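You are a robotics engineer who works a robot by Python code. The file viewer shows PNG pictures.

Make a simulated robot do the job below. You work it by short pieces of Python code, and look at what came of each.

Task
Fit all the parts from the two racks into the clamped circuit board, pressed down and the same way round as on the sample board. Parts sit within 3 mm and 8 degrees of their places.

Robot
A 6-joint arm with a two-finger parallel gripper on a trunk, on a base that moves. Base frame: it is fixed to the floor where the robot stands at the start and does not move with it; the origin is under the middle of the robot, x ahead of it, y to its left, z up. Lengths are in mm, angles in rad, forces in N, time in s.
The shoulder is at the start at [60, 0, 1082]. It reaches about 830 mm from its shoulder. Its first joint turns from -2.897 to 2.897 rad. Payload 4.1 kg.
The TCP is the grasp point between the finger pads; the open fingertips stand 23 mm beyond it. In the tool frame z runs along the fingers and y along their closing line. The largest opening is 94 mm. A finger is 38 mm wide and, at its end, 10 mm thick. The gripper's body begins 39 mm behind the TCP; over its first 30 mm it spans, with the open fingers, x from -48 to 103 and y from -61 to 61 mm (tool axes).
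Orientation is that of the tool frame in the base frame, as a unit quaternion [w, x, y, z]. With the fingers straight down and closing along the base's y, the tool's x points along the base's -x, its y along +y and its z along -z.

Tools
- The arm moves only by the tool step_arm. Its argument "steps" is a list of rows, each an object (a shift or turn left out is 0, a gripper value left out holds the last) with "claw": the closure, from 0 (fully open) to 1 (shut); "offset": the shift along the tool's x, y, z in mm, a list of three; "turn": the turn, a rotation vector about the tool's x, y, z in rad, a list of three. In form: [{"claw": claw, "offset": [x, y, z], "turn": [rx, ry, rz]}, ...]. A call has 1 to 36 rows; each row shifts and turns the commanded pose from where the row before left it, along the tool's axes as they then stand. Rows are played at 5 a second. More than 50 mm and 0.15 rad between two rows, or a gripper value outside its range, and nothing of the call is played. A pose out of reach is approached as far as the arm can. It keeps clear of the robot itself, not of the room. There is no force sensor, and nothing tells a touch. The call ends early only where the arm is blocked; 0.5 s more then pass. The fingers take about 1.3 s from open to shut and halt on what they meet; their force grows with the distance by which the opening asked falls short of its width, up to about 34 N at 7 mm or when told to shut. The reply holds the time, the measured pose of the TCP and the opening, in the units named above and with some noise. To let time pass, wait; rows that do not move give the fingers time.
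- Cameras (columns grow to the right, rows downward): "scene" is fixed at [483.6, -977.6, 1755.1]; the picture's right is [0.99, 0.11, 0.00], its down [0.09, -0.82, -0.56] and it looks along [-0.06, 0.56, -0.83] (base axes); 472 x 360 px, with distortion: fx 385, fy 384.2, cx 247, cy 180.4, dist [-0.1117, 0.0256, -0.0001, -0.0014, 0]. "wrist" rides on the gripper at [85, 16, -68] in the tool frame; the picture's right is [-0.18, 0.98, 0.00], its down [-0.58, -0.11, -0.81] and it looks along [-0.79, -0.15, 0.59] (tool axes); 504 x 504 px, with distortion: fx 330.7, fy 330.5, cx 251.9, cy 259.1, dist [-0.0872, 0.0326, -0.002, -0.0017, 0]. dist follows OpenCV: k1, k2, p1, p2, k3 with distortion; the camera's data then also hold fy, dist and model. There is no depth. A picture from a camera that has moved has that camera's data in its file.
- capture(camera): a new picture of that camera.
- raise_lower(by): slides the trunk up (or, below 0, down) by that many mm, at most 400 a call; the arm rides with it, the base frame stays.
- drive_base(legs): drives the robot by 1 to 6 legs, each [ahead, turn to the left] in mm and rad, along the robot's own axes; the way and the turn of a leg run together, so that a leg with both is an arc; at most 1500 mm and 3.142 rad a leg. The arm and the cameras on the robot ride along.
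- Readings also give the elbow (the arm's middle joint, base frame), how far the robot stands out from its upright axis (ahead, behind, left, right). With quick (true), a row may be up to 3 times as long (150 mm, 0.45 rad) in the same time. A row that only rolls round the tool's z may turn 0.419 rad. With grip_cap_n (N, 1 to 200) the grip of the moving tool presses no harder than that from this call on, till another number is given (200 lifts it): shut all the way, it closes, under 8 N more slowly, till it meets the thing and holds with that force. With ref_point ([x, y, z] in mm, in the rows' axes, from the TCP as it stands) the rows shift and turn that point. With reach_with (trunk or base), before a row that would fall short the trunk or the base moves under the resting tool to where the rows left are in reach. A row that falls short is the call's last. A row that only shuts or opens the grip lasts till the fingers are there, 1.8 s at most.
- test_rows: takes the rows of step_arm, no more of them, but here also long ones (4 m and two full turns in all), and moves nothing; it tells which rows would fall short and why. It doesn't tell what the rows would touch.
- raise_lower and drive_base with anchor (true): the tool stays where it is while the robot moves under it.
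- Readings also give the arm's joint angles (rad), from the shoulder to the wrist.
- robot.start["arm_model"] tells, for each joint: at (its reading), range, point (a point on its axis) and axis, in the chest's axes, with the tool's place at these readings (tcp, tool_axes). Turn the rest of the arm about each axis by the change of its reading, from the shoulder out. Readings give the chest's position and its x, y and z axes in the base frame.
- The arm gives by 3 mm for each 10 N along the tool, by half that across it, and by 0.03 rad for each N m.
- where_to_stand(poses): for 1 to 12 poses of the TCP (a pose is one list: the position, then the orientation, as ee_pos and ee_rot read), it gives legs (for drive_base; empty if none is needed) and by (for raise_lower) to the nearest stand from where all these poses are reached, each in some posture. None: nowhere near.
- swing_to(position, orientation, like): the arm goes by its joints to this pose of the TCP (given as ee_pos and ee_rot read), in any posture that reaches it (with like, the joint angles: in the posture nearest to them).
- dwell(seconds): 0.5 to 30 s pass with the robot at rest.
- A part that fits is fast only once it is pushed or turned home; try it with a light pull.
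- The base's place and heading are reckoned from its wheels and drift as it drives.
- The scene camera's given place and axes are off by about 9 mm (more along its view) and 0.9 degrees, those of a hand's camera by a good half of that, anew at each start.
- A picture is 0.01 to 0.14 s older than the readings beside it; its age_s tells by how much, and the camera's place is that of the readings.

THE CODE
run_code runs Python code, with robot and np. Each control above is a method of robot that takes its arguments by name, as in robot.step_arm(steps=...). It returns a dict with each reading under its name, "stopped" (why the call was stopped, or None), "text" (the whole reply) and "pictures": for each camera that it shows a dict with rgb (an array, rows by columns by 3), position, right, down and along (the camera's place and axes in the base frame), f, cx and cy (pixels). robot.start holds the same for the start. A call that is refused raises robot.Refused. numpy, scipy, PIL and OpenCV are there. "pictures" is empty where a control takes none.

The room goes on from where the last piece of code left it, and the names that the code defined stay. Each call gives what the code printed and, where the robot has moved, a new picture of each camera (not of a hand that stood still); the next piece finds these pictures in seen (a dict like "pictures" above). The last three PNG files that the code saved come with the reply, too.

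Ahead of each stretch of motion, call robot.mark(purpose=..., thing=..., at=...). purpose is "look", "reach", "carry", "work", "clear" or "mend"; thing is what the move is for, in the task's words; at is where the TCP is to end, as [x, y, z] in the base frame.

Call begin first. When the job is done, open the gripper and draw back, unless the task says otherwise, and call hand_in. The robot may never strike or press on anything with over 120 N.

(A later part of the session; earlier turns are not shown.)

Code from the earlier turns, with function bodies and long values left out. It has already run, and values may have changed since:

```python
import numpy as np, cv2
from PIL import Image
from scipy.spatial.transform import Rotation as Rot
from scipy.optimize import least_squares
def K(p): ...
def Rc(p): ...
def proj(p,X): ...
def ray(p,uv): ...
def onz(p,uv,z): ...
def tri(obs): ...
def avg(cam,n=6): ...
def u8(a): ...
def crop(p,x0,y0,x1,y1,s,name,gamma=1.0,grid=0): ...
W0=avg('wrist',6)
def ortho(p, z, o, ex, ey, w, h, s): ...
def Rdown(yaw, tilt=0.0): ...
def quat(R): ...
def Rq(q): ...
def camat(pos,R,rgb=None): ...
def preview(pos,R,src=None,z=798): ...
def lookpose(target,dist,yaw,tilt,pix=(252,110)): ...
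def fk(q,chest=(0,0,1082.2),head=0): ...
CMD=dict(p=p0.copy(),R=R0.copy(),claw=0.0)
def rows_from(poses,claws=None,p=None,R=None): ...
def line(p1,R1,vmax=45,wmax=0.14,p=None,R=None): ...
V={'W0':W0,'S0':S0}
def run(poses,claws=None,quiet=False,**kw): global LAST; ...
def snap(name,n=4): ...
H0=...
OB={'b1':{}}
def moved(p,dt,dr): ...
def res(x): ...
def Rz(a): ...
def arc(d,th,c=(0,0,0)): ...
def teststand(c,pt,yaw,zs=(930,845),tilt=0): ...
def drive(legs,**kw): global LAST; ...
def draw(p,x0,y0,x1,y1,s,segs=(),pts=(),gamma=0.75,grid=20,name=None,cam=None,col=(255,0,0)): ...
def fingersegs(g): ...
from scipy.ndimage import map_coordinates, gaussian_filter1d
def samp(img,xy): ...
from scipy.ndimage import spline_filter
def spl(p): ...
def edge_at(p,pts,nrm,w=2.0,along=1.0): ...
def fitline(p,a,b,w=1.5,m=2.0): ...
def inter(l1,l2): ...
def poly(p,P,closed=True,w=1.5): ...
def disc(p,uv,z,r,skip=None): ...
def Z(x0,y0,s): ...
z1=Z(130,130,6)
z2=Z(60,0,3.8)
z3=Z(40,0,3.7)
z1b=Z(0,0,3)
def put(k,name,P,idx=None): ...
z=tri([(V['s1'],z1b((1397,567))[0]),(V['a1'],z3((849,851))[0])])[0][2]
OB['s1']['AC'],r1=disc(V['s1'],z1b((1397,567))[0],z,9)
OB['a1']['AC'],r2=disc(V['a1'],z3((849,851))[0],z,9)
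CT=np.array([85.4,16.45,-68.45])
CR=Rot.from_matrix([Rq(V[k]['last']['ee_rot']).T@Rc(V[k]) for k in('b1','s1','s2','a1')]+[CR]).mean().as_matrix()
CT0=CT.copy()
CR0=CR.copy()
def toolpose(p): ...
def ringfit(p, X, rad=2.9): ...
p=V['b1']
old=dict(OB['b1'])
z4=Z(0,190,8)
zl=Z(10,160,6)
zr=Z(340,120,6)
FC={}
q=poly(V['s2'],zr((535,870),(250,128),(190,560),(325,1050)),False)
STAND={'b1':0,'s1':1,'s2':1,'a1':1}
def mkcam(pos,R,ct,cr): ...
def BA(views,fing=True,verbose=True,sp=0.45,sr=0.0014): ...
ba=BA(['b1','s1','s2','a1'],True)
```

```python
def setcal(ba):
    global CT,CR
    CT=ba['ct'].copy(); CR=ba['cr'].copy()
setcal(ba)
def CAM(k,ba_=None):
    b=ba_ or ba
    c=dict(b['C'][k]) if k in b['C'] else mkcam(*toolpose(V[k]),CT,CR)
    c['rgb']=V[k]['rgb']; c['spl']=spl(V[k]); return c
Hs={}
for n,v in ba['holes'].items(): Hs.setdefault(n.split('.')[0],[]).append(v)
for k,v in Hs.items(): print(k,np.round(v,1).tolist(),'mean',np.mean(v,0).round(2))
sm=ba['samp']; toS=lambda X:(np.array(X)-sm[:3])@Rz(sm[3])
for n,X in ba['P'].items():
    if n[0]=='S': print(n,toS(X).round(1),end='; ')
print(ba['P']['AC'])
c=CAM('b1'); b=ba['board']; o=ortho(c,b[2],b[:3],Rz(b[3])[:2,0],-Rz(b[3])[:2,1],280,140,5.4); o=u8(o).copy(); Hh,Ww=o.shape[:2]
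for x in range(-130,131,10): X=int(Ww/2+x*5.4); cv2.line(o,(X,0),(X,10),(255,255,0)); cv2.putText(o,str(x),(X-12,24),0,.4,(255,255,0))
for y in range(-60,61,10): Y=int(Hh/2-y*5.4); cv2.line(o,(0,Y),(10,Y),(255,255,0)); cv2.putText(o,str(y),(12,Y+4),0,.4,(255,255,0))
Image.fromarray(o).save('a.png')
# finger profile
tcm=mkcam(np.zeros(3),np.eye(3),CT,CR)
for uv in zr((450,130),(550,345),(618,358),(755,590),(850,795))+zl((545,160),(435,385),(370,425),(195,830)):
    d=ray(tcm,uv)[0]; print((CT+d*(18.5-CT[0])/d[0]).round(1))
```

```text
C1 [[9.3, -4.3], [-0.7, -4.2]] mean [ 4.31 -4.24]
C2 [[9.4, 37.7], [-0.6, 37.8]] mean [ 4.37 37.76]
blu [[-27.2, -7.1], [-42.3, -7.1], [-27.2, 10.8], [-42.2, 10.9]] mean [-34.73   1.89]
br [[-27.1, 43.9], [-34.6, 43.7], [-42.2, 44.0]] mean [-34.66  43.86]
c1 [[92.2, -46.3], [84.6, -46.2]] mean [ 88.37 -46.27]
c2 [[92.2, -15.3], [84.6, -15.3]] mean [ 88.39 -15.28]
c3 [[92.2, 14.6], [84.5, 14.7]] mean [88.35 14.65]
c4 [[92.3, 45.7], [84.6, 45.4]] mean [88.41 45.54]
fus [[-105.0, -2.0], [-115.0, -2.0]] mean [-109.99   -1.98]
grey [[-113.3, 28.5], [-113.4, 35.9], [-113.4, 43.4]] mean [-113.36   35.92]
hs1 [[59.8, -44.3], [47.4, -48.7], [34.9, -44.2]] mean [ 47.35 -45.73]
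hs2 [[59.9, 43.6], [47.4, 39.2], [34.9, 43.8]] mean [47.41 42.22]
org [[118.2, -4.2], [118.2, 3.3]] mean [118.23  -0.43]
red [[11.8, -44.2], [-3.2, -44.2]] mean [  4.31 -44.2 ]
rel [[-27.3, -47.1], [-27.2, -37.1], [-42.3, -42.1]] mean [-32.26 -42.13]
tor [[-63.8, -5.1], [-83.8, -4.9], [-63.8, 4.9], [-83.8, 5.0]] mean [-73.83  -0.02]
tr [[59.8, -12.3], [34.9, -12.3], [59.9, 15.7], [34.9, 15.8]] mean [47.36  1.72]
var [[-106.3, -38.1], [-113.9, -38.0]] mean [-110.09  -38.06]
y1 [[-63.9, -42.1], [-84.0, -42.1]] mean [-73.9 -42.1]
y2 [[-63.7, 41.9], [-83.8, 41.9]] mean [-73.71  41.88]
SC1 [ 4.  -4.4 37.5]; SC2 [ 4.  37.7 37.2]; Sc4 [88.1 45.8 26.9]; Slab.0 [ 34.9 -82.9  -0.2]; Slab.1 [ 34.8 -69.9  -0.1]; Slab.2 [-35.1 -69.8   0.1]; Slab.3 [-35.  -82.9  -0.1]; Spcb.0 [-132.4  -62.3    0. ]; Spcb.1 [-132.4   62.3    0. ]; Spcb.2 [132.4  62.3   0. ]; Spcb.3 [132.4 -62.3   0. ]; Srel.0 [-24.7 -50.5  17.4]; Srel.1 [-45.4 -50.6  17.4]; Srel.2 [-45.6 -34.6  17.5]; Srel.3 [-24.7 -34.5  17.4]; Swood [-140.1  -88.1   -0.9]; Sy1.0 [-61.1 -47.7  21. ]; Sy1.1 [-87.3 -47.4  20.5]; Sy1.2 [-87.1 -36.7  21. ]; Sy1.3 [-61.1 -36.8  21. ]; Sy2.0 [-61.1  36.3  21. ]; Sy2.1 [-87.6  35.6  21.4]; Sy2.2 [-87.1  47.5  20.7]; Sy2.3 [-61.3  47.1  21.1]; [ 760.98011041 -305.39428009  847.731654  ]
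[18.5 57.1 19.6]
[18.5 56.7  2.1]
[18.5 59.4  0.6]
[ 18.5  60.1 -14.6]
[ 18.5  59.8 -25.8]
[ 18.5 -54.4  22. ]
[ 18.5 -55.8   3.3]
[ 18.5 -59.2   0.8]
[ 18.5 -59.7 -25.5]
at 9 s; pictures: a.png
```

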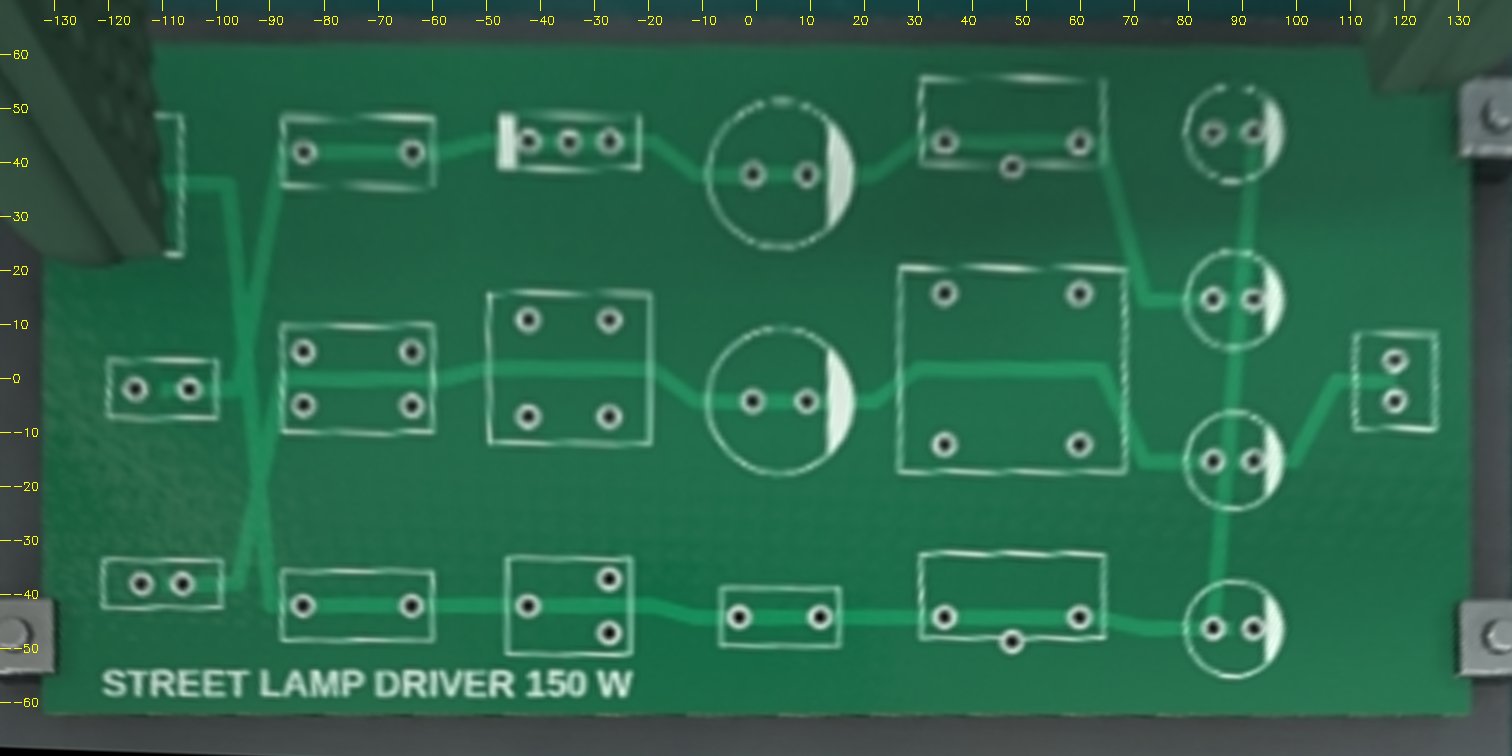

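```python
def box(cx,cy,z0,z1,lx,ly,use=True): return dict(t='b',lo=np.array([cx-lx/2,cy-ly/2,z0]),hi=np.array([cx+lx/2,cy+ly/2,z1]),use=use)
def cyl(cx,cy,z0,z1,r,use=True,ax=2): return dict(t='c',c=np.array([cx,cy]),z0=z0,z1=z1,r=r,use=use,ax=ax)
PERM={2:[0,1,2],1:[0,2,1]}
def hit(pr,P,E,eps=0.25):
    D=E-P
    if pr['t']=='b':
        with np.errstate(all='ignore'):
            a=(pr['lo']+eps-P)/D; b=(pr['hi']-eps-P)/D
        t0=np.minimum(a,b).max(1); t1=np.maximum(a,b).min(1); return (t1>np.maximum(t0,0))&(t0<1)&np.all(pr['hi']-pr['lo']>2*eps)
    P=P[:,PERM[pr['ax']]];D=D[:,PERM[pr['ax']]]
    p=P[:,:2]-pr['c']; A=(D[:,:2]**2).sum(1); B=(p*D[:,:2]).sum(1); C=(p*p).sum(1)-(pr['r']-eps)**2; ds=B*B-A*C; sq=np.sqrt(np.maximum(ds,0))
    a=(pr['z0']+eps-P[:,2])/D[:,2]; b=(pr['z1']-eps-P[:,2])/D[:,2]
    t0=np.maximum((-B-sq)/A,np.minimum(a,b)); t1=np.minimum((-B+sq)/A,np.maximum(a,b)); return (ds>0)&(t1>np.maximum(t0,0))&(t0<1)&(pr['z1']-pr['z0']>2*eps)
def edges(prs,E,n=12):
    P=[];T=[];F=[]
    t=(np.arange(n)+1)/(n+1)
    for pr in prs:
        if not pr.get('use',True): continue
        if pr['t']=='b':
            for ax in range(3):
                o=[i for i in range(3) if i!=ax]
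                for s0 in(0,1):
                    for s1 in(0,1):
                        X=np.zeros((n,3)); X[:,ax]=pr['lo'][ax]+t*(pr['hi'][ax]-pr['lo'][ax]); ff=False
                        for i,sv in zip(o,(s0,s1)):
                            X[:,i]=pr['hi'][i] if sv else pr['lo'][i]; ff|=bool((E[i]>pr['hi'][i]) if sv else (E[i]<pr['lo'][i]))
                        if pr['use']=='top' and not(ax!=2 and s1==1): ff=False
                        if pr['use']=='nobot' and (ax!=2 and s1==0): ff=False
                        if pr['hi'][ax]-pr['lo'][ax]<1.5: ff=False
                        P.append(X); T.append(np.tile(np.eye(3)[ax],(n,1))); F.append(np.full(n,ff))
        elif pr['t']=='l':
            P.append(pr['a']+t[:,None]*(pr['b']-pr['a'])); T.append(np.tile((pr['b']-pr['a'])/np.linalg.norm(pr['b']-pr['a']),(n,1))); F.append(np.ones(n,bool))
        else:
            pm=PERM[pr['ax']]; Ee=E[pm]; th=np.linspace(0,2*np.pi,3*n,endpoint=False); cs=np.c_[np.cos(th),np.sin(th)]; e=Ee[:2]-pr['c']
            for z,cap in((pr['z1'],Ee[2]>pr['z1']),(pr['z0'],Ee[2]<pr['z0'])):
                P.append(np.c_[pr['c']+pr['r']*cs,np.full(len(th),z)][:,pm]); T.append(np.c_[-cs[:,1],cs[:,0],0*th][:,pm])
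                F.append((cap|(cs@e>pr['r']))&(pr['use']==True or z==pr['z1']))
            a0=np.arctan2(e[1],e[0]); da=np.arccos(min(1,pr['r']/np.linalg.norm(e)))
            for a in(a0+da,a0-da):
                P.append(np.c_[np.tile(pr['c']+pr['r']*np.array([np.cos(a),np.sin(a)]),(n,1)),pr['z0']+t*(pr['z1']-pr['z0'])][:,pm]); T.append(np.tile(np.array([0,0,1.])[pm],(n,1))); F.append(np.full(n,pr['use']!='top' and pr['z1']-pr['z0']>1.5))
    return np.vstack(P),np.vstack(T),np.concatenate(F)
def seg(a,b): return dict(t='l',a=np.array(a,float),b=np.array(b,float))
def fingers(g): return [box(0,sg*(g/2+5),-30,23,38,10) for sg in(-1,1)]+[box(0,sg*(g/2+6.5),-30,2,38,13) for sg in(-1,1)]+[box(0,0,-70,-38,62,130)]
def visible(prs,pos,R,cam,occ=()):
    E=(cam['position']-pos)@R; P,T,F=edges(prs,E); F=F.copy()
    for pr in prs:
        if pr['t']!='l': F&=~hit(pr,P,E)
    W=pos+P@R.T
    for (o,po,Ro) in occ:
        for pr in o:
            if pr['t']!='l': F&=~hit(pr,(W-po)@Ro,(cam['position']-po)@Ro,eps=-0.6)
    uv=proj(cam,W); F&=(uv[:,0]>3)&(uv[:,0]<500)&(uv[:,1]>3)&(uv[:,1]<325-0.07*uv[:,0])
    return P,T,F
def fitmodel(fn,x0,sig,cams,occs=None,ws=(3,2,1.5,1.2),gmin=2.5):
    # fn(x)->(prims,pos,R)
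    x=np.array(x0,float); x0=x.copy(); sig=np.array(sig,float); occs=occs or [()]*len(cams)
    for w in ws:
        prs,pos,R=fn(x); M=[]
        for cam,occ in zip(cams,occs):
            P,T,F=visible(prs,pos,R,cam,occ); I=np.where(F)[0]
            if len(I)==0: M.append(None); continue
            W=pos+P[I]@R.T; uv=proj(cam,W); tn=proj(cam,W+0.2*T[I]@R.T)-uv; ln=np.linalg.norm(tn,axis=1); tn/=ln[:,None]; nr=np.c_[-tn[:,1],tn[:,0]]
            q,g=edge_at(cam,uv,nr,w,0.7); ok=(g>gmin)&(ln>0.03); M.append((I[ok],q[ok],nr[ok],np.clip(g[ok]/15,.25,1)))
        def res(x):
            prs,pos,R=fn(x); r=[(x-x0)/sig]
            for cam,m in zip(cams,M):
                if m is None or len(m[0])==0: continue
                P=edges(prs,(cam['position']-pos)@R)[0][m[0]]; e=((proj(cam,pos+P@R.T)-m[1])*m[2]).sum(1)/(0.25*w)
                r.append(m[3]*np.sign(e)*np.sqrt(np.log1p(e*e))*0.6)
            return np.concatenate(r)
        f=least_squares(res,x,x_scale=sig,max_nfev=15); x=f.x
    return x,np.sqrt(np.diag(np.linalg.pinv(f.jac.T@f.jac))),round(float(np.sqrt(np.mean(f.fun[len(x):]**2))),2)
def show(cam,items,size=380,margin=12,occ=(),gamma=0.7,extra=(),half=None):
    pts=[]
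    for prs,pos,R in items:
        P,T,F=visible(prs,pos,R,cam,occ); pts.append(proj(cam,pos+P[F]@R.T) if F.any() else proj(cam,pos))
    pts=np.vstack(pts); c=(pts.min(0)+pts.max(0))/2; h=half or (pts.max(0)-pts.min(0)).max()/2+margin; s=size/(2*h)
    M=np.array([[s,0,size/2-s*c[0]],[0,s,size/2-s*c[1]]]); a=cv2.warpAffine(255*(np.clip(cam['rgb'],0,255)/255).astype(np.float32)**gamma,M,(size,size),flags=cv2.INTER_CUBIC); a=u8(a).copy()
    for q in pts: cv2.circle(a,tuple(int(v) for v in np.round((M@np.r_[q,1])*16)),18,(255,0,0),-1,cv2.LINE_AA,4)
    for X in extra: cv2.circle(a,tuple(int(v) for v in np.round((M@np.r_[proj(cam,X)[0],1])*16)),36,(255,0,255),-1,cv2.LINE_AA,4)
    cv2.putText(a,'%.1f,%.1f x%.2f'%(c[0]-h,c[1]-h,s),(3,12),0,.4,(255,255,0)); return a
def mosaic(ims,nc,name):
    while len(ims)%nc: ims=ims+[np.zeros_like(ims[0])]
    Image.fromarray(np.vstack([np.hstack(ims[i:i+nc]) for i in range(0,len(ims),nc)])).save(name)
MF=dict(
 y=(lambda d:[box(0,0,0,d[2],d[0],d[1],'nobot')],[26,11,21]),
 rel=(lambda d:[box(0,0,0,d[2],d[0],d[1],'nobot')],[21,16,17.5]),
 fus=(lambda d:[box(0,0,0,d[2],d[0],d[1],'nobot')],[18,8.5,13]),
 red=(lambda d:[box(0,0,0,d[2],d[0],d[1],'nobot')],[20,9,14]),
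 grey=(lambda d:[box(0,0,0,d[2],d[0],d[1],'nobot')],[13,24,16]),
 org=(lambda d:[box(0,0,0,d[2],d[0],d[1],'nobot')],[13,16,15]),
 br=(lambda d:[box(d[3]/2,0,0,d[2],d[0]-d[3],d[1],'nobot'),box(-d[0]/2+d[3]/2,0,0,d[2]-d[3],d[3],d[1],False),seg((-d[0]/2,-d[1]/2,d[2]-d[3]),(-d[0]/2,d[1]/2,d[2]-d[3]))],[24,8,19,4]),
 C=(lambda d:[cyl(0,0,0,d[1],d[0],'nobot'),cyl(0,0,d[1],d[1]+.2,d[2],'top')],[12.3,37,9]),
 c=(lambda d:[cyl(0,0,0,d[1],d[0],'nobot'),cyl(0,0,d[1],d[1]+.2,d[2],'top')],[7.8,26.8,5.7]),
 hs=(lambda d:[box(0,0,0,d[2],d[0],d[1],'nobot')],[32,14,38]),
 blu=(lambda d:[box(0,0,0,d[0],d[1],d[2],'top'),box(0,0,d[0],d[3],d[4],d[5],'nobot'),box(0,0,d[0],d[6],d[7],d[8],False)],[3,26,24,24,28,9,27,19,24]),
 tr=(lambda d:[box(0,0,0,d[0],d[1],d[2],'top'),box(0,0,d[0],d[3],d[4],d[5],'nobot'),box(0,0,d[0],d[6],d[7],d[8],False)],[3,38,34,32,40,12,35,27,33]))
SITE=dict(y1=(-73.85,-42.1),y2=(-73.8,41.9),rel=(-34.75,-42.1),fus=(-110,-2),red=(4.3,-44.2),grey=(-113.4,35.9),org=(118.2,-0.4),br=(-34.7,43.9),C1=(4.3,-4.25),C2=(4.35,37.75),
 c1=(88.4,-46.3),c2=(88.4,-15.3),c3=(88.4,14.65),c4=(88.4,45.6),hs1=(47.35,-40.3),hs2=(47.4,47.7),blu=(-34.7,1.9),tr=(47.35,1.7),tor=(-73.8,0),var=(-110.1,-38.05))
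kind=lambda n:n.rstrip('1234')
Rs_=Rz(sm[3]); sc=[CAM(k) for k in('s1','s2','a1')]; DIM={k:list(v[1]) for k,v in MF.items()}; ims=[]
for n in['y2','fus','grey','org','br','C1','c1','hs1','blu','tr','red','rel']:
    k=kind(n); pos=sm[:3]+Rs_@np.r_[SITE[n],0]
    others=[(MF[kind(m)][0](DIM[kind(m)]),sm[:3]+Rs_@np.r_[SITE[m],0],Rs_) for m in SITE if m!=n and kind(m) in MF]
    occs=[others+[(fingers(94),)+ba['T'][v]] for v in('s1','s2','a1')]
    fn=lambda x:(MF[k][0](x[2:]),pos+Rs_@np.r_[x[:2],0],Rs_)
    x,sd,e=fitmodel(fn,[0,0]+DIM[k],[.5,.5]+[2]*len(DIM[k]),sc,occs); print(n,x.round(1),sd.round(1),e); DIM[k]=list(x[2:])
    vv=[i for i in range(3) if visible(*fn(x),sc[i],occs[i])[2].sum()>10][:2]; vv=(vv*2)[:2]
    ims+=[show(sc[i],[fn(x)],250,6,occs[i]) for i in vv]
mosaic(ims,6,'a.png')
```

```text
y2 [-0.4 -0.1 26.  10.8 20.8] [0.1 0.1 0.1 0.1 0.3] 0.44
fus [ 0.  -0.1 17.7  8.9 13.6] [0.1 0.1 0.1 0.2 0.1] 0.47
grey [-0.8 -0.3 12.7 23.4 17.9] [0.1 0.1 0.2 0.2 0.1] 0.4
org [ 0.1  0.1 12.7 15.7 17.1] [0.5 0.1 0.3 0.2 0.5] 0.36
br [-0.4  0.4 24.3  7.9 18.6  5. ] [0.1 0.2 0.1 0.1 0.3 0.1] 0.35
C1 [-0.3 -0.1 12.4 37.1  9.1] [0.1 0.1 0.1 0.2 0.1] 0.49
c1 [-0.  -0.   5.8 26.5  5.8] [0.5 0.1 0.1 0.5 0.1] 0.29
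hs1 [-0.5  0.4 31.8 12.9 35.7] [0.1 0.1 0.3 0.1 0.3] 0.45
blu [-0.6 -0.5  2.1 28.6 26.6 25.5 27.3  8.7 27.  19.  24. ] [0.1 0.1 0.3 0.2 0.2 0.4 0.1 0.2 2.  2.  2. ] 0.41
tr [-0.3 -0.   1.7 40.4 36.7 31.7 39.5 12.5 35.  27.  33. ] [0.2 0.1 0.5 0.7 0.3 0.3 0.2 0.2 2.  2.  2. ] 0.34
red [-0.9 -0.6 18.1  7.9 17.6] [0.1 0.1 0.1 0.1 0.2] 0.54
rel [-0.4 -0.5 20.8 16.  17.5] [0.1 0.  0.1 0.1 0.2] 0.41
at 9 s; pictures: a.png
```

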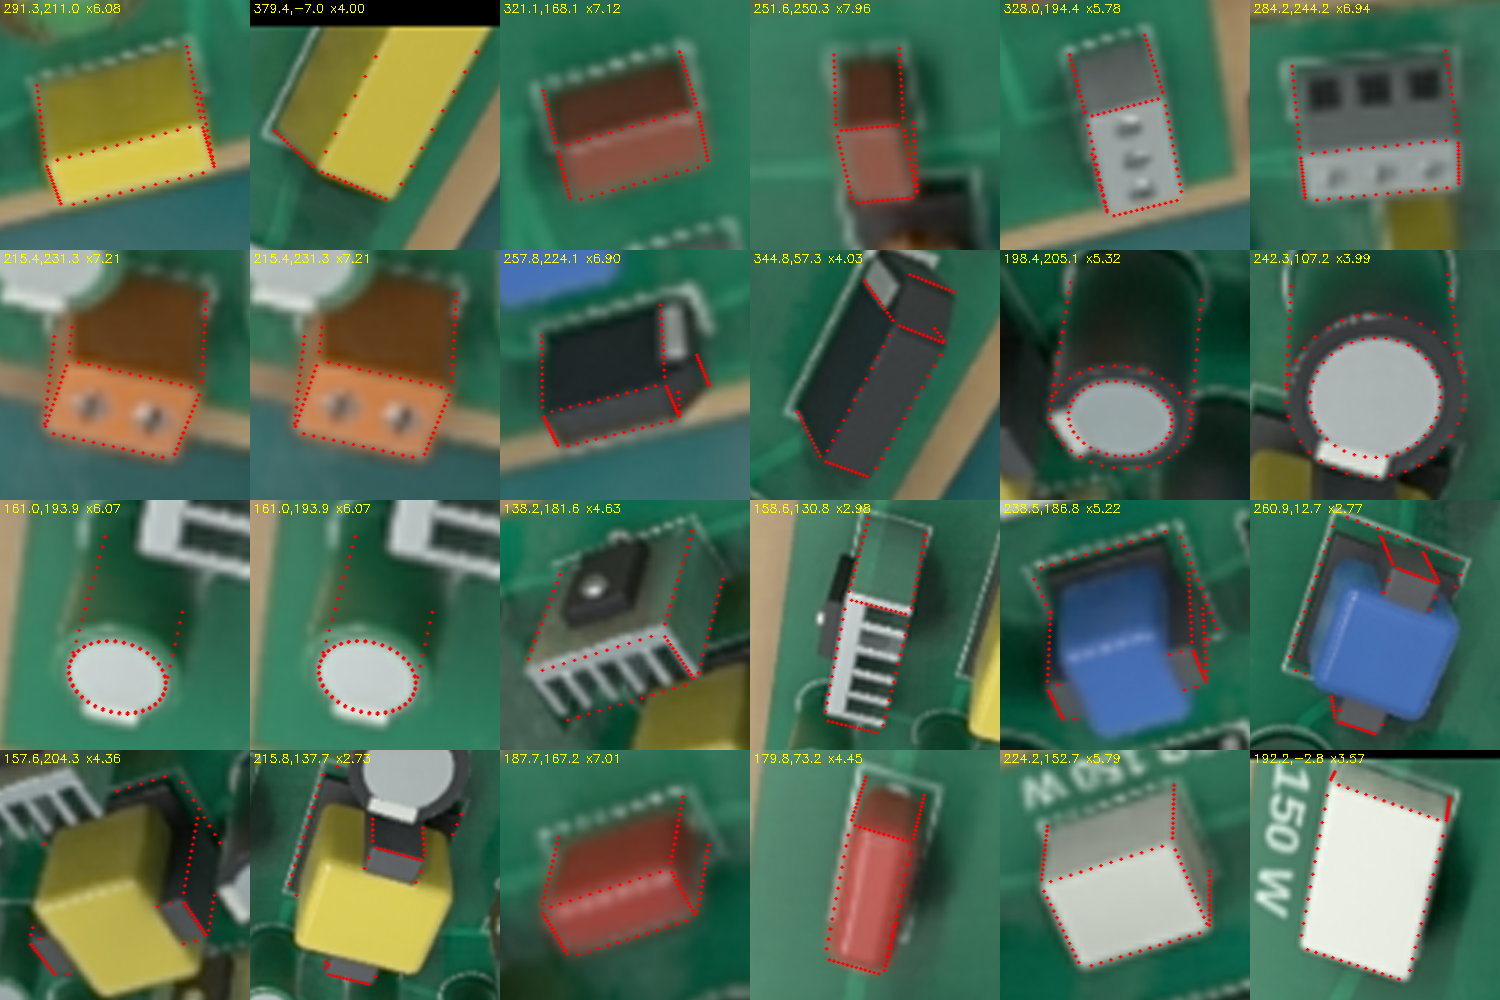

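```python
DIM.update(y=[26,11,20.9],fus=[18,9,13.7],grey=[13,23.6,17.9],org=[13,16,17.2],br=[24,8,18.8,5],C=[12.4,37.1,9.05],c=[7.6,26.6,5.75],hs=[32,13,35.8],rel=[21,16,17.5],red=[20,9,18],
 blu=[2,28,26,25.5,28,8.7,27,19,24],tr=[2,40,36,32,40,12.3,35,27,33])
def model(k): return MF[k][0](DIM[k])
ZR=810.3; ca=CAM('a1')
top=dict(grey=((400,233),0),br=((812,170),np.pi),y2=((1238,168),0),y1=((187,607),0),blu=((500,601),0),fus=((834,534),0),hs=((1165,583),np.pi),tr=((570,850),0),C=((849,851),np.pi),org=((1123,775),0))
HT=dict(y=20.9,fus=13.7,grey=17.9,org=17.2,br=18.8,C=37.3,c=26.8,hs=35.8,rel=17.5,red=18,blu=27,tr=35)
RK={}; ims=[]
for n,(uv,fl) in top.items():
    k=kind(n); X=onz(ca,z3(uv)[0],ZR+HT[k])[0]
    if n=='br': X[:2]+=-2.5*Rz(-2.03+np.pi)[:2,0]
    fn=lambda x:(model(k),np.array([x[0],x[1],ZR]),Rz(x[2]))
    x,sd,e=fitmodel(fn,[X[0],X[1],-2.03+fl],[2,2,.05],[ca],[[(fingers(94),)+ba['T']['a1']]]); print(n,x.round(3),round((x[2]-fl),3),sd.round(2),e); RK[n]=x
    ims.append(show(ca,[fn(x)],300,10))
mosaic(ims,5,'a.png')
o=RK['fus'][:2]
for n,x in RK.items(): print(n,((x[:2]-o)@Rz(-2.03)[:2,:2]).round(1))
```

```text
grey [ 758.356 -167.269   -1.949] -1.949 [0.12 0.07 0.01] 0.6
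br [ 813.751 -194.157    1.104] -2.038 [0.08 0.07 0.01] 0.46
y2 [ 870.231 -220.499   -1.986] -1.986 [0.05 0.07 0.01] 0.49
y1 [ 675.511 -196.163   -2.021] -2.021 [0.11 0.08 0.01] 0.48
blu [ 731.552 -222.749   -2.011] -2.011 [0.11 0.1  0.01] 0.51
fus [ 787.61  -250.129   -2.027] -2.027 [0.1  0.13 0.01] 0.55
hs [ 839.826 -272.36     1.165] -1.976 [0.07 0.12 0.  ] 0.52
tr [ 704.967 -278.718   -2.011] -2.011 [0.14 0.17 0.01] 0.55
C [ 760.876 -305.631    1.112] -2.03 [0.1  0.13 0.05] 0.52
org [ 816.853 -333.298   -2.023] -2.023 [0.1  0.18 0.02] 0.55
grey [-61.3 -63. ]
br [-61.8  -1.4]
y2 [-63.2  60.9]
y1 [   1.3 -124.4]
blu [  0.3 -62.4]
fus [0. 0.]
hs [-3.2 56.7]
tr [ 62.3 -61.4]
C [61.6  0.6]
org [61.6 63.1]
at 9 s; pictures: a.png
```

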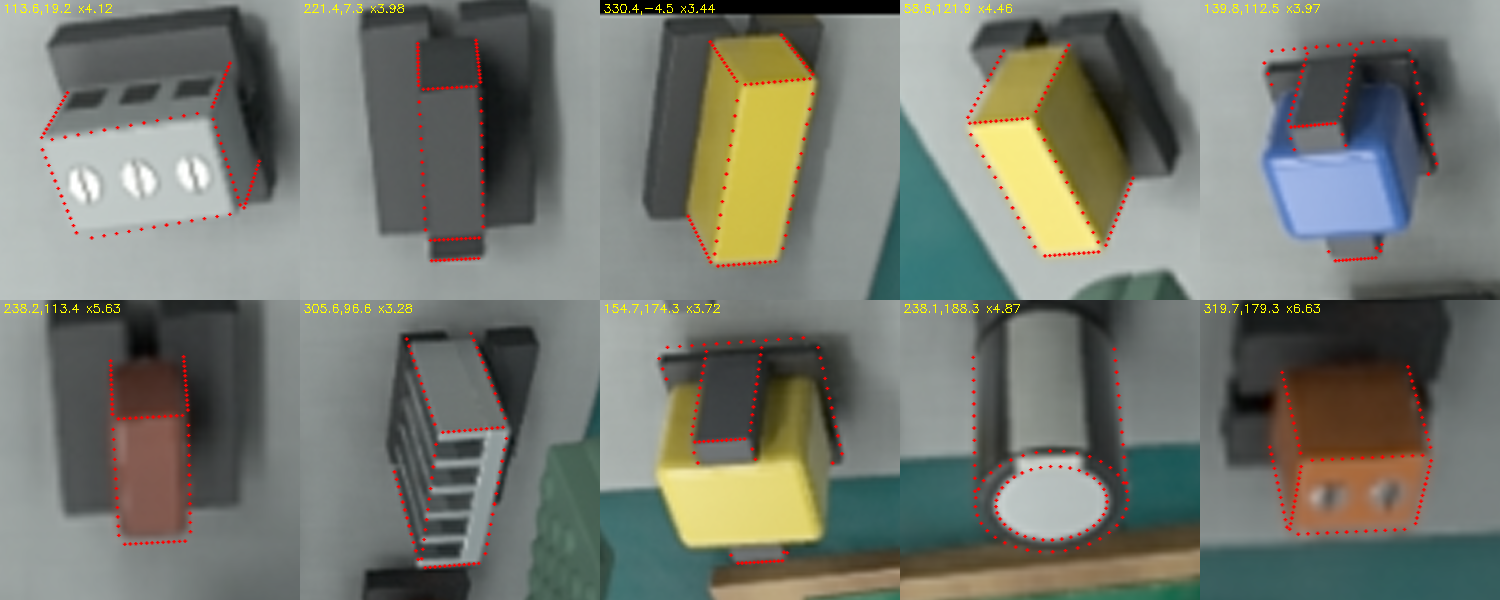

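```python
def yawof(R): return float(np.arctan2(-R[1,0],-R[0,0]))
def wrap(a): return (a+np.pi)%(2*np.pi)-np.pi
def near_yaw(y,mid=-0.45): return mid+wrap(y-mid)
def arcpath(p1,R1,zt,p=None,R=None,vmax=44,wmax=0.14,acc=16,v0=8,v1=6,rad=30,mid=None):
    # up to height zt, across, down; corners rounded; turn while high
    p=CMD['p'] if p is None else p; R=CMD['R'] if R is None else R; p1=np.array(p1,float); mid=MID if mid is None else mid
    A=np.r_[p[:2],max(zt,p[2])]; B=np.r_[p1[:2],max(zt,p1[2])]; W=[p]+[x for x,y in((A,p),(B,p1)) if np.linalg.norm(x-y)>.5]+[p1]
    pts=[W[0]]
    for i in range(1,len(W)-1):
        a,b,c=W[i-1],W[i],W[i+1]; la,lc=np.linalg.norm(a-b),np.linalg.norm(c-b)
        ra=min(rad*(.6 if abs(a[2]-b[2])>.9*la else 1.3),la*.48); rc=min(rad*(.6 if abs(c[2]-b[2])>.9*lc else 1.3),lc*.48)
        for t in np.linspace(0,1,15): pts.append((1-t)**2*(b+(a-b)/la*ra)+2*t*(1-t)*b+t*t*(b+(c-b)/lc*rc))
    pts.append(W[-1]); pts=np.array(pts); sL=np.r_[0,np.cumsum(np.linalg.norm(np.diff(pts,axis=0),axis=1))]
    S=np.linspace(0,sL[-1],600); P=np.stack([np.interp(S,sL,pts[:,i]) for i in range(3)],1)
    h=np.r_[0,np.cumsum(np.linalg.norm(np.diff(P[:,:2],axis=0),axis=1))]; u=h/h[-1] if h[-1]>1 else S/S[-1]
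    y0=near_yaw(yawof(R),mid); y1=near_yaw(yawof(R1),mid); T0=Rz(-y0)@R; T1=Rz(-y1)@R1; rv=Rot.from_matrix(T0.T@T1).as_rotvec(); ang=abs(y1-y0)+np.linalg.norm(rv)
    v=np.minimum(vmax,np.minimum(np.sqrt(v0**2+2*acc*S),np.sqrt(v1**2+2*acc*.6*(S[-1]-S))))
    dt=np.maximum(np.diff(S)/((v[1:]+v[:-1])/2),np.diff(u)*ang/wmax); tt=np.r_[0,np.cumsum(dt)]; n=int(np.ceil(tt[-1])); out=[]
    for t in np.linspace(0,tt[-1],n+1)[1:]:
        uu=np.interp(t,tt,u); out.append((np.array([np.interp(t,tt,P[:,i]) for i in range(3)]),Rz(y0+(y1-y0)*uu)@T0@Rot.from_rotvec(rv*uu).as_matrix()))
    return out
MID=-0.45
claw=lambda g:float(np.clip(1-g/94,0,1))
def fl(x): return [float(v) for v in x]
def pic(name):
    p=snap(name,3); OB.setdefault(name,{}); STAND[name]=CURST; T=toolpose(p); c=mkcam(*T,CT,CR); c['rgb']=p['rgb']; c['spl']=spl(p); c['T']=T; c['gap']=p['last']['finger_gap']
    print(name,'tool-cmd',(T[0]-CMD['p']).round(1),(1e3*Rot.from_matrix(T[1]@CMD['R'].T).as_rotvec()).round(1)); return c
CURST=1
x=RK['y1']; R=Rdown(x[2]); G=np.array([x[0],x[1],ZR+6+23])-4*R[:,0]
ps=arcpath(G+[0,0,24],R,915); print(len(ps),np.array([p for p,_ in ps]).round().tolist())
robot.mark(purpose='reach',thing='yellow capacitor',at=fl(G))
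r=run(ps,[claw(26)]+[None]*(len(ps)-1))
c=pic('g1')
fn=lambda x:(model('y'),np.array([x[0],x[1],x[3]]),Rz(x[2]))
occ=[(fingers(c['gap']),)+c['T']]
x,sd,e=fitmodel(fn,np.r_[RK['y1'],ZR],[2,2,.05,2],[c],[occ]); print(x.round(3),sd.round(2),e)
x2,sd,e=fitmodel(fn,np.r_[RK['y1'],ZR],[2,2,.05,2],[c,ca],[occ,()]); print(x2.round(3),sd.round(2),e)
mosaic([show(c,[fn(x)],700,40,occ),show(c,[(fingers(c['gap'])[:2],)+c['T']],700,10)],2,'a.png')
```

```text
7 [[786.0, -204.0, 942.0], [758.0, -203.0, 936.0], [719.0, -201.0, 926.0], [686.0, -200.0, 914.0], [674.0, -200.0, 892.0], [674.0, -200.0, 873.0], [674.0, -200.0, 863.0]]
t 10.5 stop None pos [672.9, -202.8, 864.3] err [-0.9 -3.   1. ] [0.0017 0.0011 0.0042] gap 26.0 q [0.232, 0.66, 0.0, 1.915, 0.0, 0.569, 1.606] chest [220.1, -17.6, 1081.7]
g1 tool-cmd [-0.5 -2.9  1.7] [1.6 1.4 3.9]
[ 673.532 -197.723   -2.002  808.693] [0.25 0.32 0.   0.52] 0.62
[ 673.586 -197.589   -1.999  808.672] [0.12 0.12 0.   0.21] 0.7
at 10 s; pictures: scene, wrist, a.png
```

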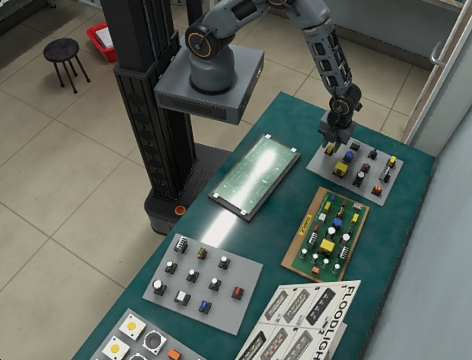

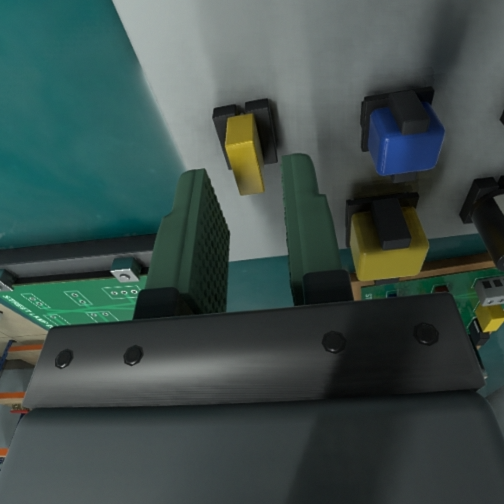

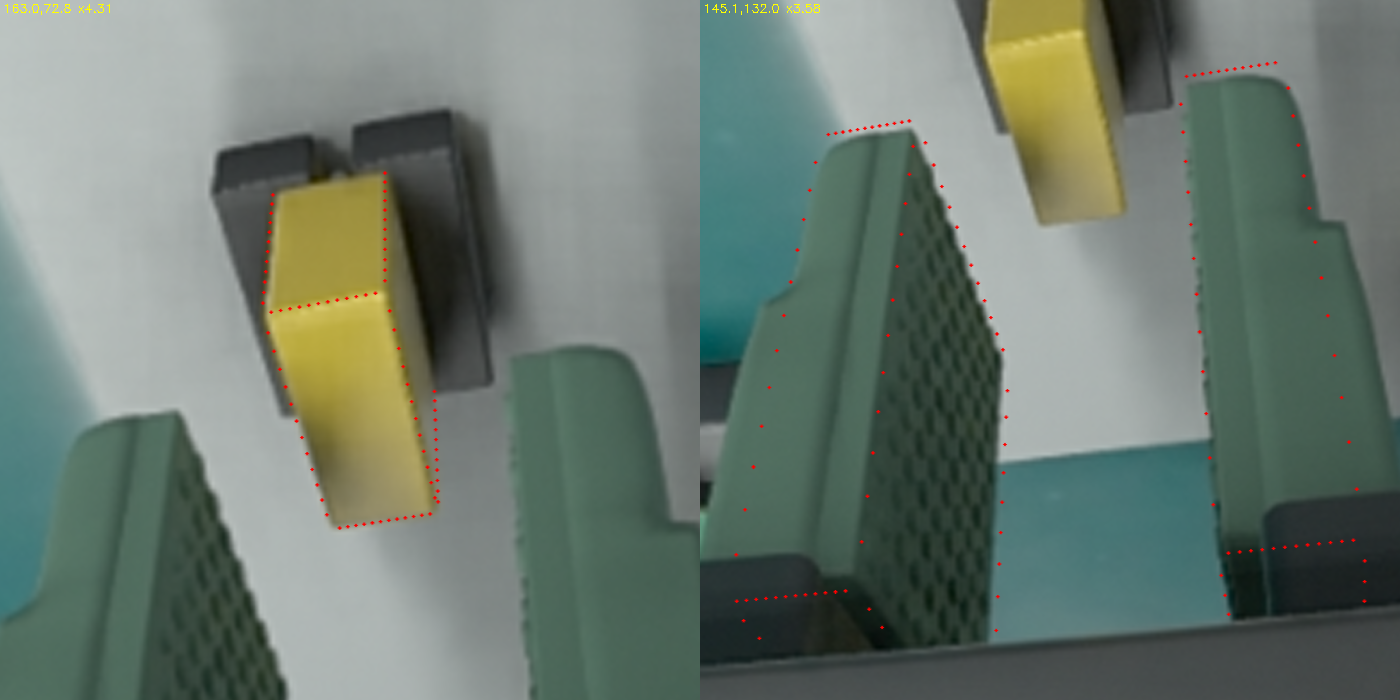

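```python
def bpt(xy,z=0,b=None):
    b=b or ba; return b['board'][:3]+b['Rb']@np.r_[xy,z]
PLACED=[]
def placed_occ(): return [(model(kind(n)),bpt(SITE[n]),ba['Rb']) for n in PLACED]
def findholes(name,c,occ,smin=7,verbose=True,maxd=1.5):
    got={}
    for n,xy in ba['holes'].items():
        X=bpt(xy); ring=X+2.6*np.array([[1,0,0],[-1,0,0],[0,1,0],[0,-1,0],[0,0,0]]); uv=proj(c,ring)
        if ((X-c['position'])@Rc(c))[2]<20: continue
        if not np.all((uv[:,0]>2)&(uv[:,0]<501)&(uv[:,1]>2)&(uv[:,1]<325-0.07*uv[:,0])): continue
        if np.linalg.norm(onz(c,uv[4],X[2])[0]-X)>1: continue
        if any(hit(pr,(ring-po)@Ro,(c['position']-po)@Ro,eps=-.5).any() for o,po,Ro in occ for pr in o if pr['t']!='l'): continue
        q,s_=ringfit(c,X); d=onz(c,q,X[2])[0]-X
        if s_>smin: got[n]=(q,d,s_)
    if got:
        med=np.median([g[1] for g in got.values()],0); got={n:g for n,g in got.items() if np.linalg.norm(g[1]-med)<maxd}
        for n,g in got.items(): OB[name]['B'+n]=g[0]
        if verbose: print(len(got),'holes, median shift',med.round(2),list(got))
    return got
got=findholes('g1',c,occ); print({n:(g[1].round(1),round(g[2])) for n,g in got.items()})
zz=lambda x0,y0,s:(lambda *P:[np.array([x0+a/s,y0+b/s]) for a,b in P])
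q=zz(163.0,72.8,4.31)
put('g1','Ay1',poly(c,q((268,313),(386,292),(438,513),(335,528))))
put('a1','Ay1',poly(ca,z3((130,552),(184,549),(238,661),(187,664))))
OB['g1']['Aycor']=poly(c,[(205,187),(229,262),(280,259)],False)[1] if False else None; del OB['g1']['Aycor']
crop(c,330,70,504,345,4,'b.png',gamma=.6,grid=10)
crop(c,0,230,170,335,6,'c.png',gamma=.8,grid=10)
ba2=BA(['b1','s1','s2','a1','g1']); print({n:X.round(1) for n,X in ba2['P'].items() if n[0]=='A'})
```

```text
5 holes, median shift [-1.86 -0.95  0.  ] ['fus.0', 'grey.0', 'grey.1', 'grey.2', 'var.0']
{'fus.0': (array([-1.9, -0.9,  0. ]), 15), 'grey.0': (array([-1.9, -0.9,  0. ]), 14), 'grey.1': (array([-1.9, -1.1,  0. ]), 23), 'grey.2': (array([-1.6, -1.1,  0. ]), 31), 'var.0': (array([-1.9, -0.9,  0. ]), 12)}
cost 12.8 n 316 241
he [ 3.2495  0.6605 -3.57    0.001  -0.0015  0.0054] sd [0.6218 0.3426 0.7159 0.0016 0.0023 0.002 ]
fg [ 18.3697  23.0421 -28.2323  47.0365] sd [0.2636 0.2979 0.6554 0.2966]
board [ 453.4878 -318.9267  821.4976   -2.0545   -0.        0.0001] sd [1.2448 0.8674 0.949  0.0037 0.001  0.001 ]
samp [ 678.9583 -495.2979  807.3108   -1.9302] sd [0.4732 0.6161 0.9208 0.0022]
size [264.3755 124.4566] sd [0.7353 0.3812]
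st0 [-1.8107 -1.2391 -0.0854  0.      0.      0.0032] sd [1.4986 0.9212 0.5244 0.001  0.001  0.0035]
b1 [-0.01 -0.01 -0.05] [0.  0.1 0. ] rms 0.03 {}
s1 [-0.17 -0.09 -0.14] [ 0.3  0.2 -0.4] rms 0.15 {}
s2 [0.24 0.1  0.21] [-0.2 -0.2  0. ] rms 0.07 {}
a1 [-0.24 -0.14  0.27] [-0.3  0.6  0.3] rms 0.24 {}
g1 [ 0.18  0.14 -0.29] [ 0.2 -0.1 -0.1] rms 0.06 {}
{'Ln': array([0.4, 0.1]), 'Lf': array([ 0.1, -0.2]), 'Rn': array([-0.4,  0.3]), 'Rf': array([0.1, 0.3]), 'Lu': array([-1.3, -0.4]), 'Ru': array([ 1. , -0.6])}
{'AC': array([ 760.7, -305.5,  847.9]), 'Ay1.0': array([ 674.8, -183. ,  830.2]), 'Ay1.1': array([ 684.6, -187.3,  830.6]), 'Ay1.2': array([ 672.9, -211.3,  829.7]), 'Ay1.3': array([ 664.1, -206.2,  830.7])}
at 10 s; pictures: b.png, c.png
```

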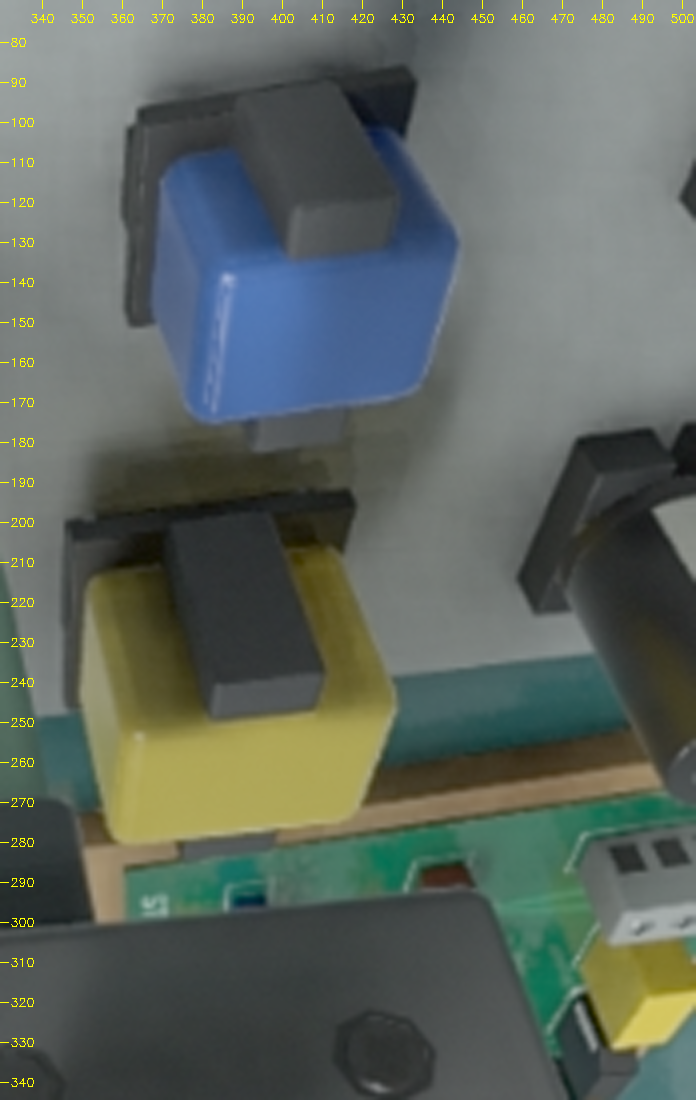

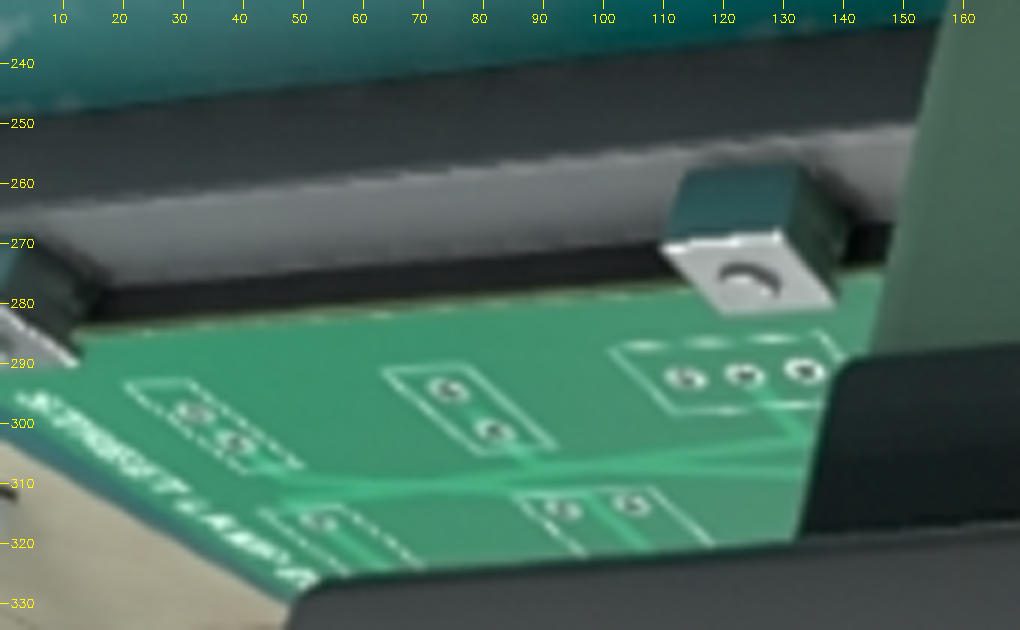

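```python
ba=ba2; setcal(ba); ca=CAM('a1'); c=CAM('g1'); occ=[(fingers(26),)+ba['T']['g1']]
x2,sd,e=fitmodel(fn,x2,[2,2,.05,2],[c,ca],[occ,()]); print(x2.round(3),sd.round(2),e)
def bias(T): return T[0]-CMD['p'], T[1]@CMD['R'].T
bp,bR=bias(ba['T']['g1']); print(bp)
R=Rdown(x2[2]); G=np.array([x2[0],x2[1],x2[3]+6+23])-4*R[:,0]
def ease(p1,R1,fr,p=None,R=None):
    p=CMD['p'] if p is None else p; R=CMD['R'] if R is None else R; rv=Rot.from_matrix(R.T@R1).as_rotvec(); d=np.array(p1)-p
    return [(p+np.r_[d[:2]*min(1,2.2*f),d[2]*f],R@Rot.from_rotvec(rv*min(1,2.2*f)).as_matrix()) for f in fr]
ps=ease(G-bp,bR.T@R,[.35,.75,1,1])
r=run(ps,[None,None,None,1.0])
c=pic('h1'); occ=[(fingers(c['gap']),)+c['T']]
def partfn(k):
    return lambda x:(model(k),np.array(x[:3]),Rot.from_rotvec([x[4],x[5],0]).as_matrix()@Rz(x[3]))
x,sd,e=fitmodel(partfn('y'),[x2[0],x2[1],x2[3],x2[2],0,0],[2,2,.3,.05,.01,.01],[c],[occ]); print(x.round(3),sd.round(2),e)
print('in hand',((x[:3]-c['T'][0])@c['T'][1]).round(2))
mosaic([show(c,[partfn('y')(x)],700,25,occ),show(c,[(fingers(c['gap'])[:2],)+c['T']],700,10)],2,'a.png')
```

```text
[ 673.701 -197.045   -2.016  809.009] [0.11 0.1  0.   0.17] 0.51
[-0.35242693 -2.74468902  1.40951542]
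t 12.4 stop None pos [671.8, -199.6, 837.2] err [-0.5 -1.7  0.6] [ 0.0044 -0.0065  0.0026] gap 10.2 q [0.23, 0.723, 0.0, 1.915, 0.009, 0.499, 1.6] chest [219.3, -18.7, 1081.7]
h1 tool-cmd [-0.4 -1.   0.8] [ 5.5 -5.6  2.6]
[ 673.742 -196.117  809.013   -2.032   -0.002    0.001] [0.46 0.32 0.28 0.03 0.01 0.01] 0.33
in hand [ 3.11  0.3  28.43]
at 12 s; pictures: scene, wrist, a.png
```

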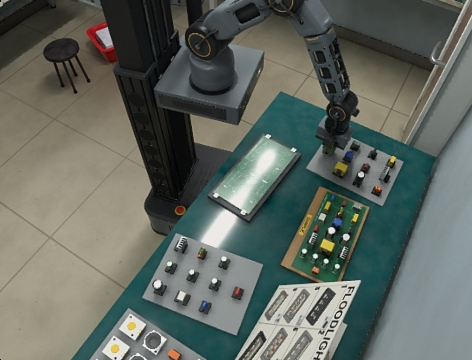

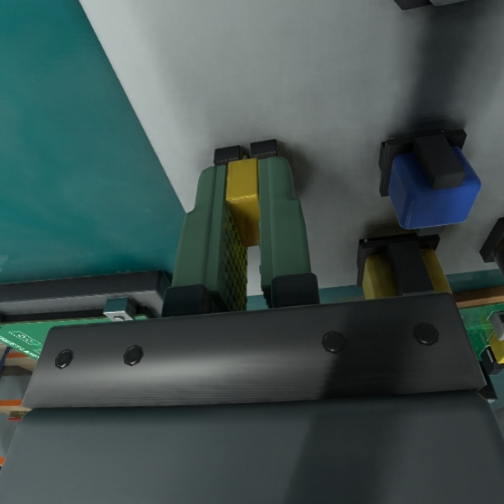

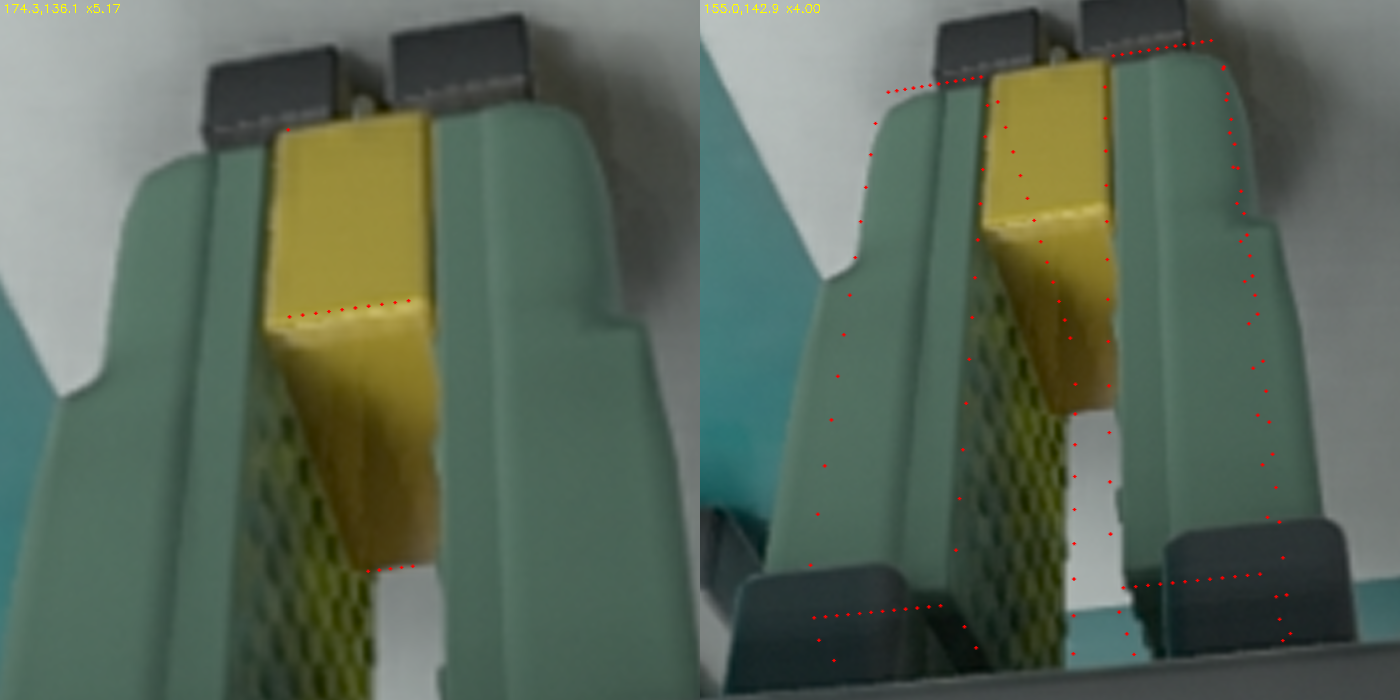

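```python
tcm=mkcam(np.zeros(3),np.eye(3),CT,CR)
def atx(uv,x,cam=None):
    cam=cam or tcm; d=ray(cam,uv)[0]; return cam['position']+d*(x-cam['position'][0])/d[0]
def atz(uv,z,cam=None):
    cam=cam or tcm; return onz(cam,uv,z)[0]
q=zz(145.1-700/3.58,132.0,3.58); g=V['g1']
a=poly(g,q((858,560),(913,128),(1003,352),(997,620)),False); b=poly(g,q((1222,560),(1187,82),(1180,260)),False)
for nm,uv in[('Ln94',FC['Ln']),('Rn94',FC['Rn']),('Lf94',FC['Lf']),('Ln26',a[1]),('Lf26',a[2]),('Rn26',b[1])]: print(nm,atz(uv,23).round(2))
for nm,A,B in[('Ledge94',*fitline(V['s2'],(80,291),(116,188))),('Redge94',*fitline(V['s2'],(427,258),(384,147))),('Ledge26',*fitline(g,*q((862,530),(910,150)))),('Redge26',*fitline(g,*q((1220,530),(1190,110))))]:
    print(nm,atx(A,18.4).round(2),atx(B,18.4).round(2))
print('pin',atx((244.5,155.3),13.1), 'bottom edge',atx(zz(174.3,136.1,5.17)((355,120))[0],16.1),'top edge',atx(zz(174.3,136.1,5.17)((350,314))[0],16.1),'far edge',atx(zz(174.3,136.1,5.17)((400,567))[0],-9.9))
crop(c,215,135,280,205,14,'a.png',gamma=.7,grid=5)
```

```text
Ln94 [ 18.47 -47.14  23.  ]
Rn94 [18.51 47.15 23.  ]
Lf94 [-18.43 -47.09  23.  ]
Ln26 [ 19.09 -13.61  23.  ]
Lf26 [-17.72 -13.45  23.  ]
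Rn26 [ 8.76 12.53 23.  ]
Ledge94 [ 18.4  -47.04 -24.37] [ 18.4  -47.17  19.38]
Redge94 [ 18.4   46.98 -25.57] [18.4  47.16 19.05]
Ledge26 [ 18.4  -13.72 -24.36] [ 18.4  -13.88  19.28]
Redge26 [ 18.4   13.   -27.66] [18.4  13.41 18.61]
pin [13.1        -0.35818659 33.26402503] bottom edge [16.1        -0.19964432 26.86170432] top edge [16.1        -0.19485726  7.31050553] far edge [-9.9        -2.04892533  7.58923853]
at 12 s; pictures: a.png
```

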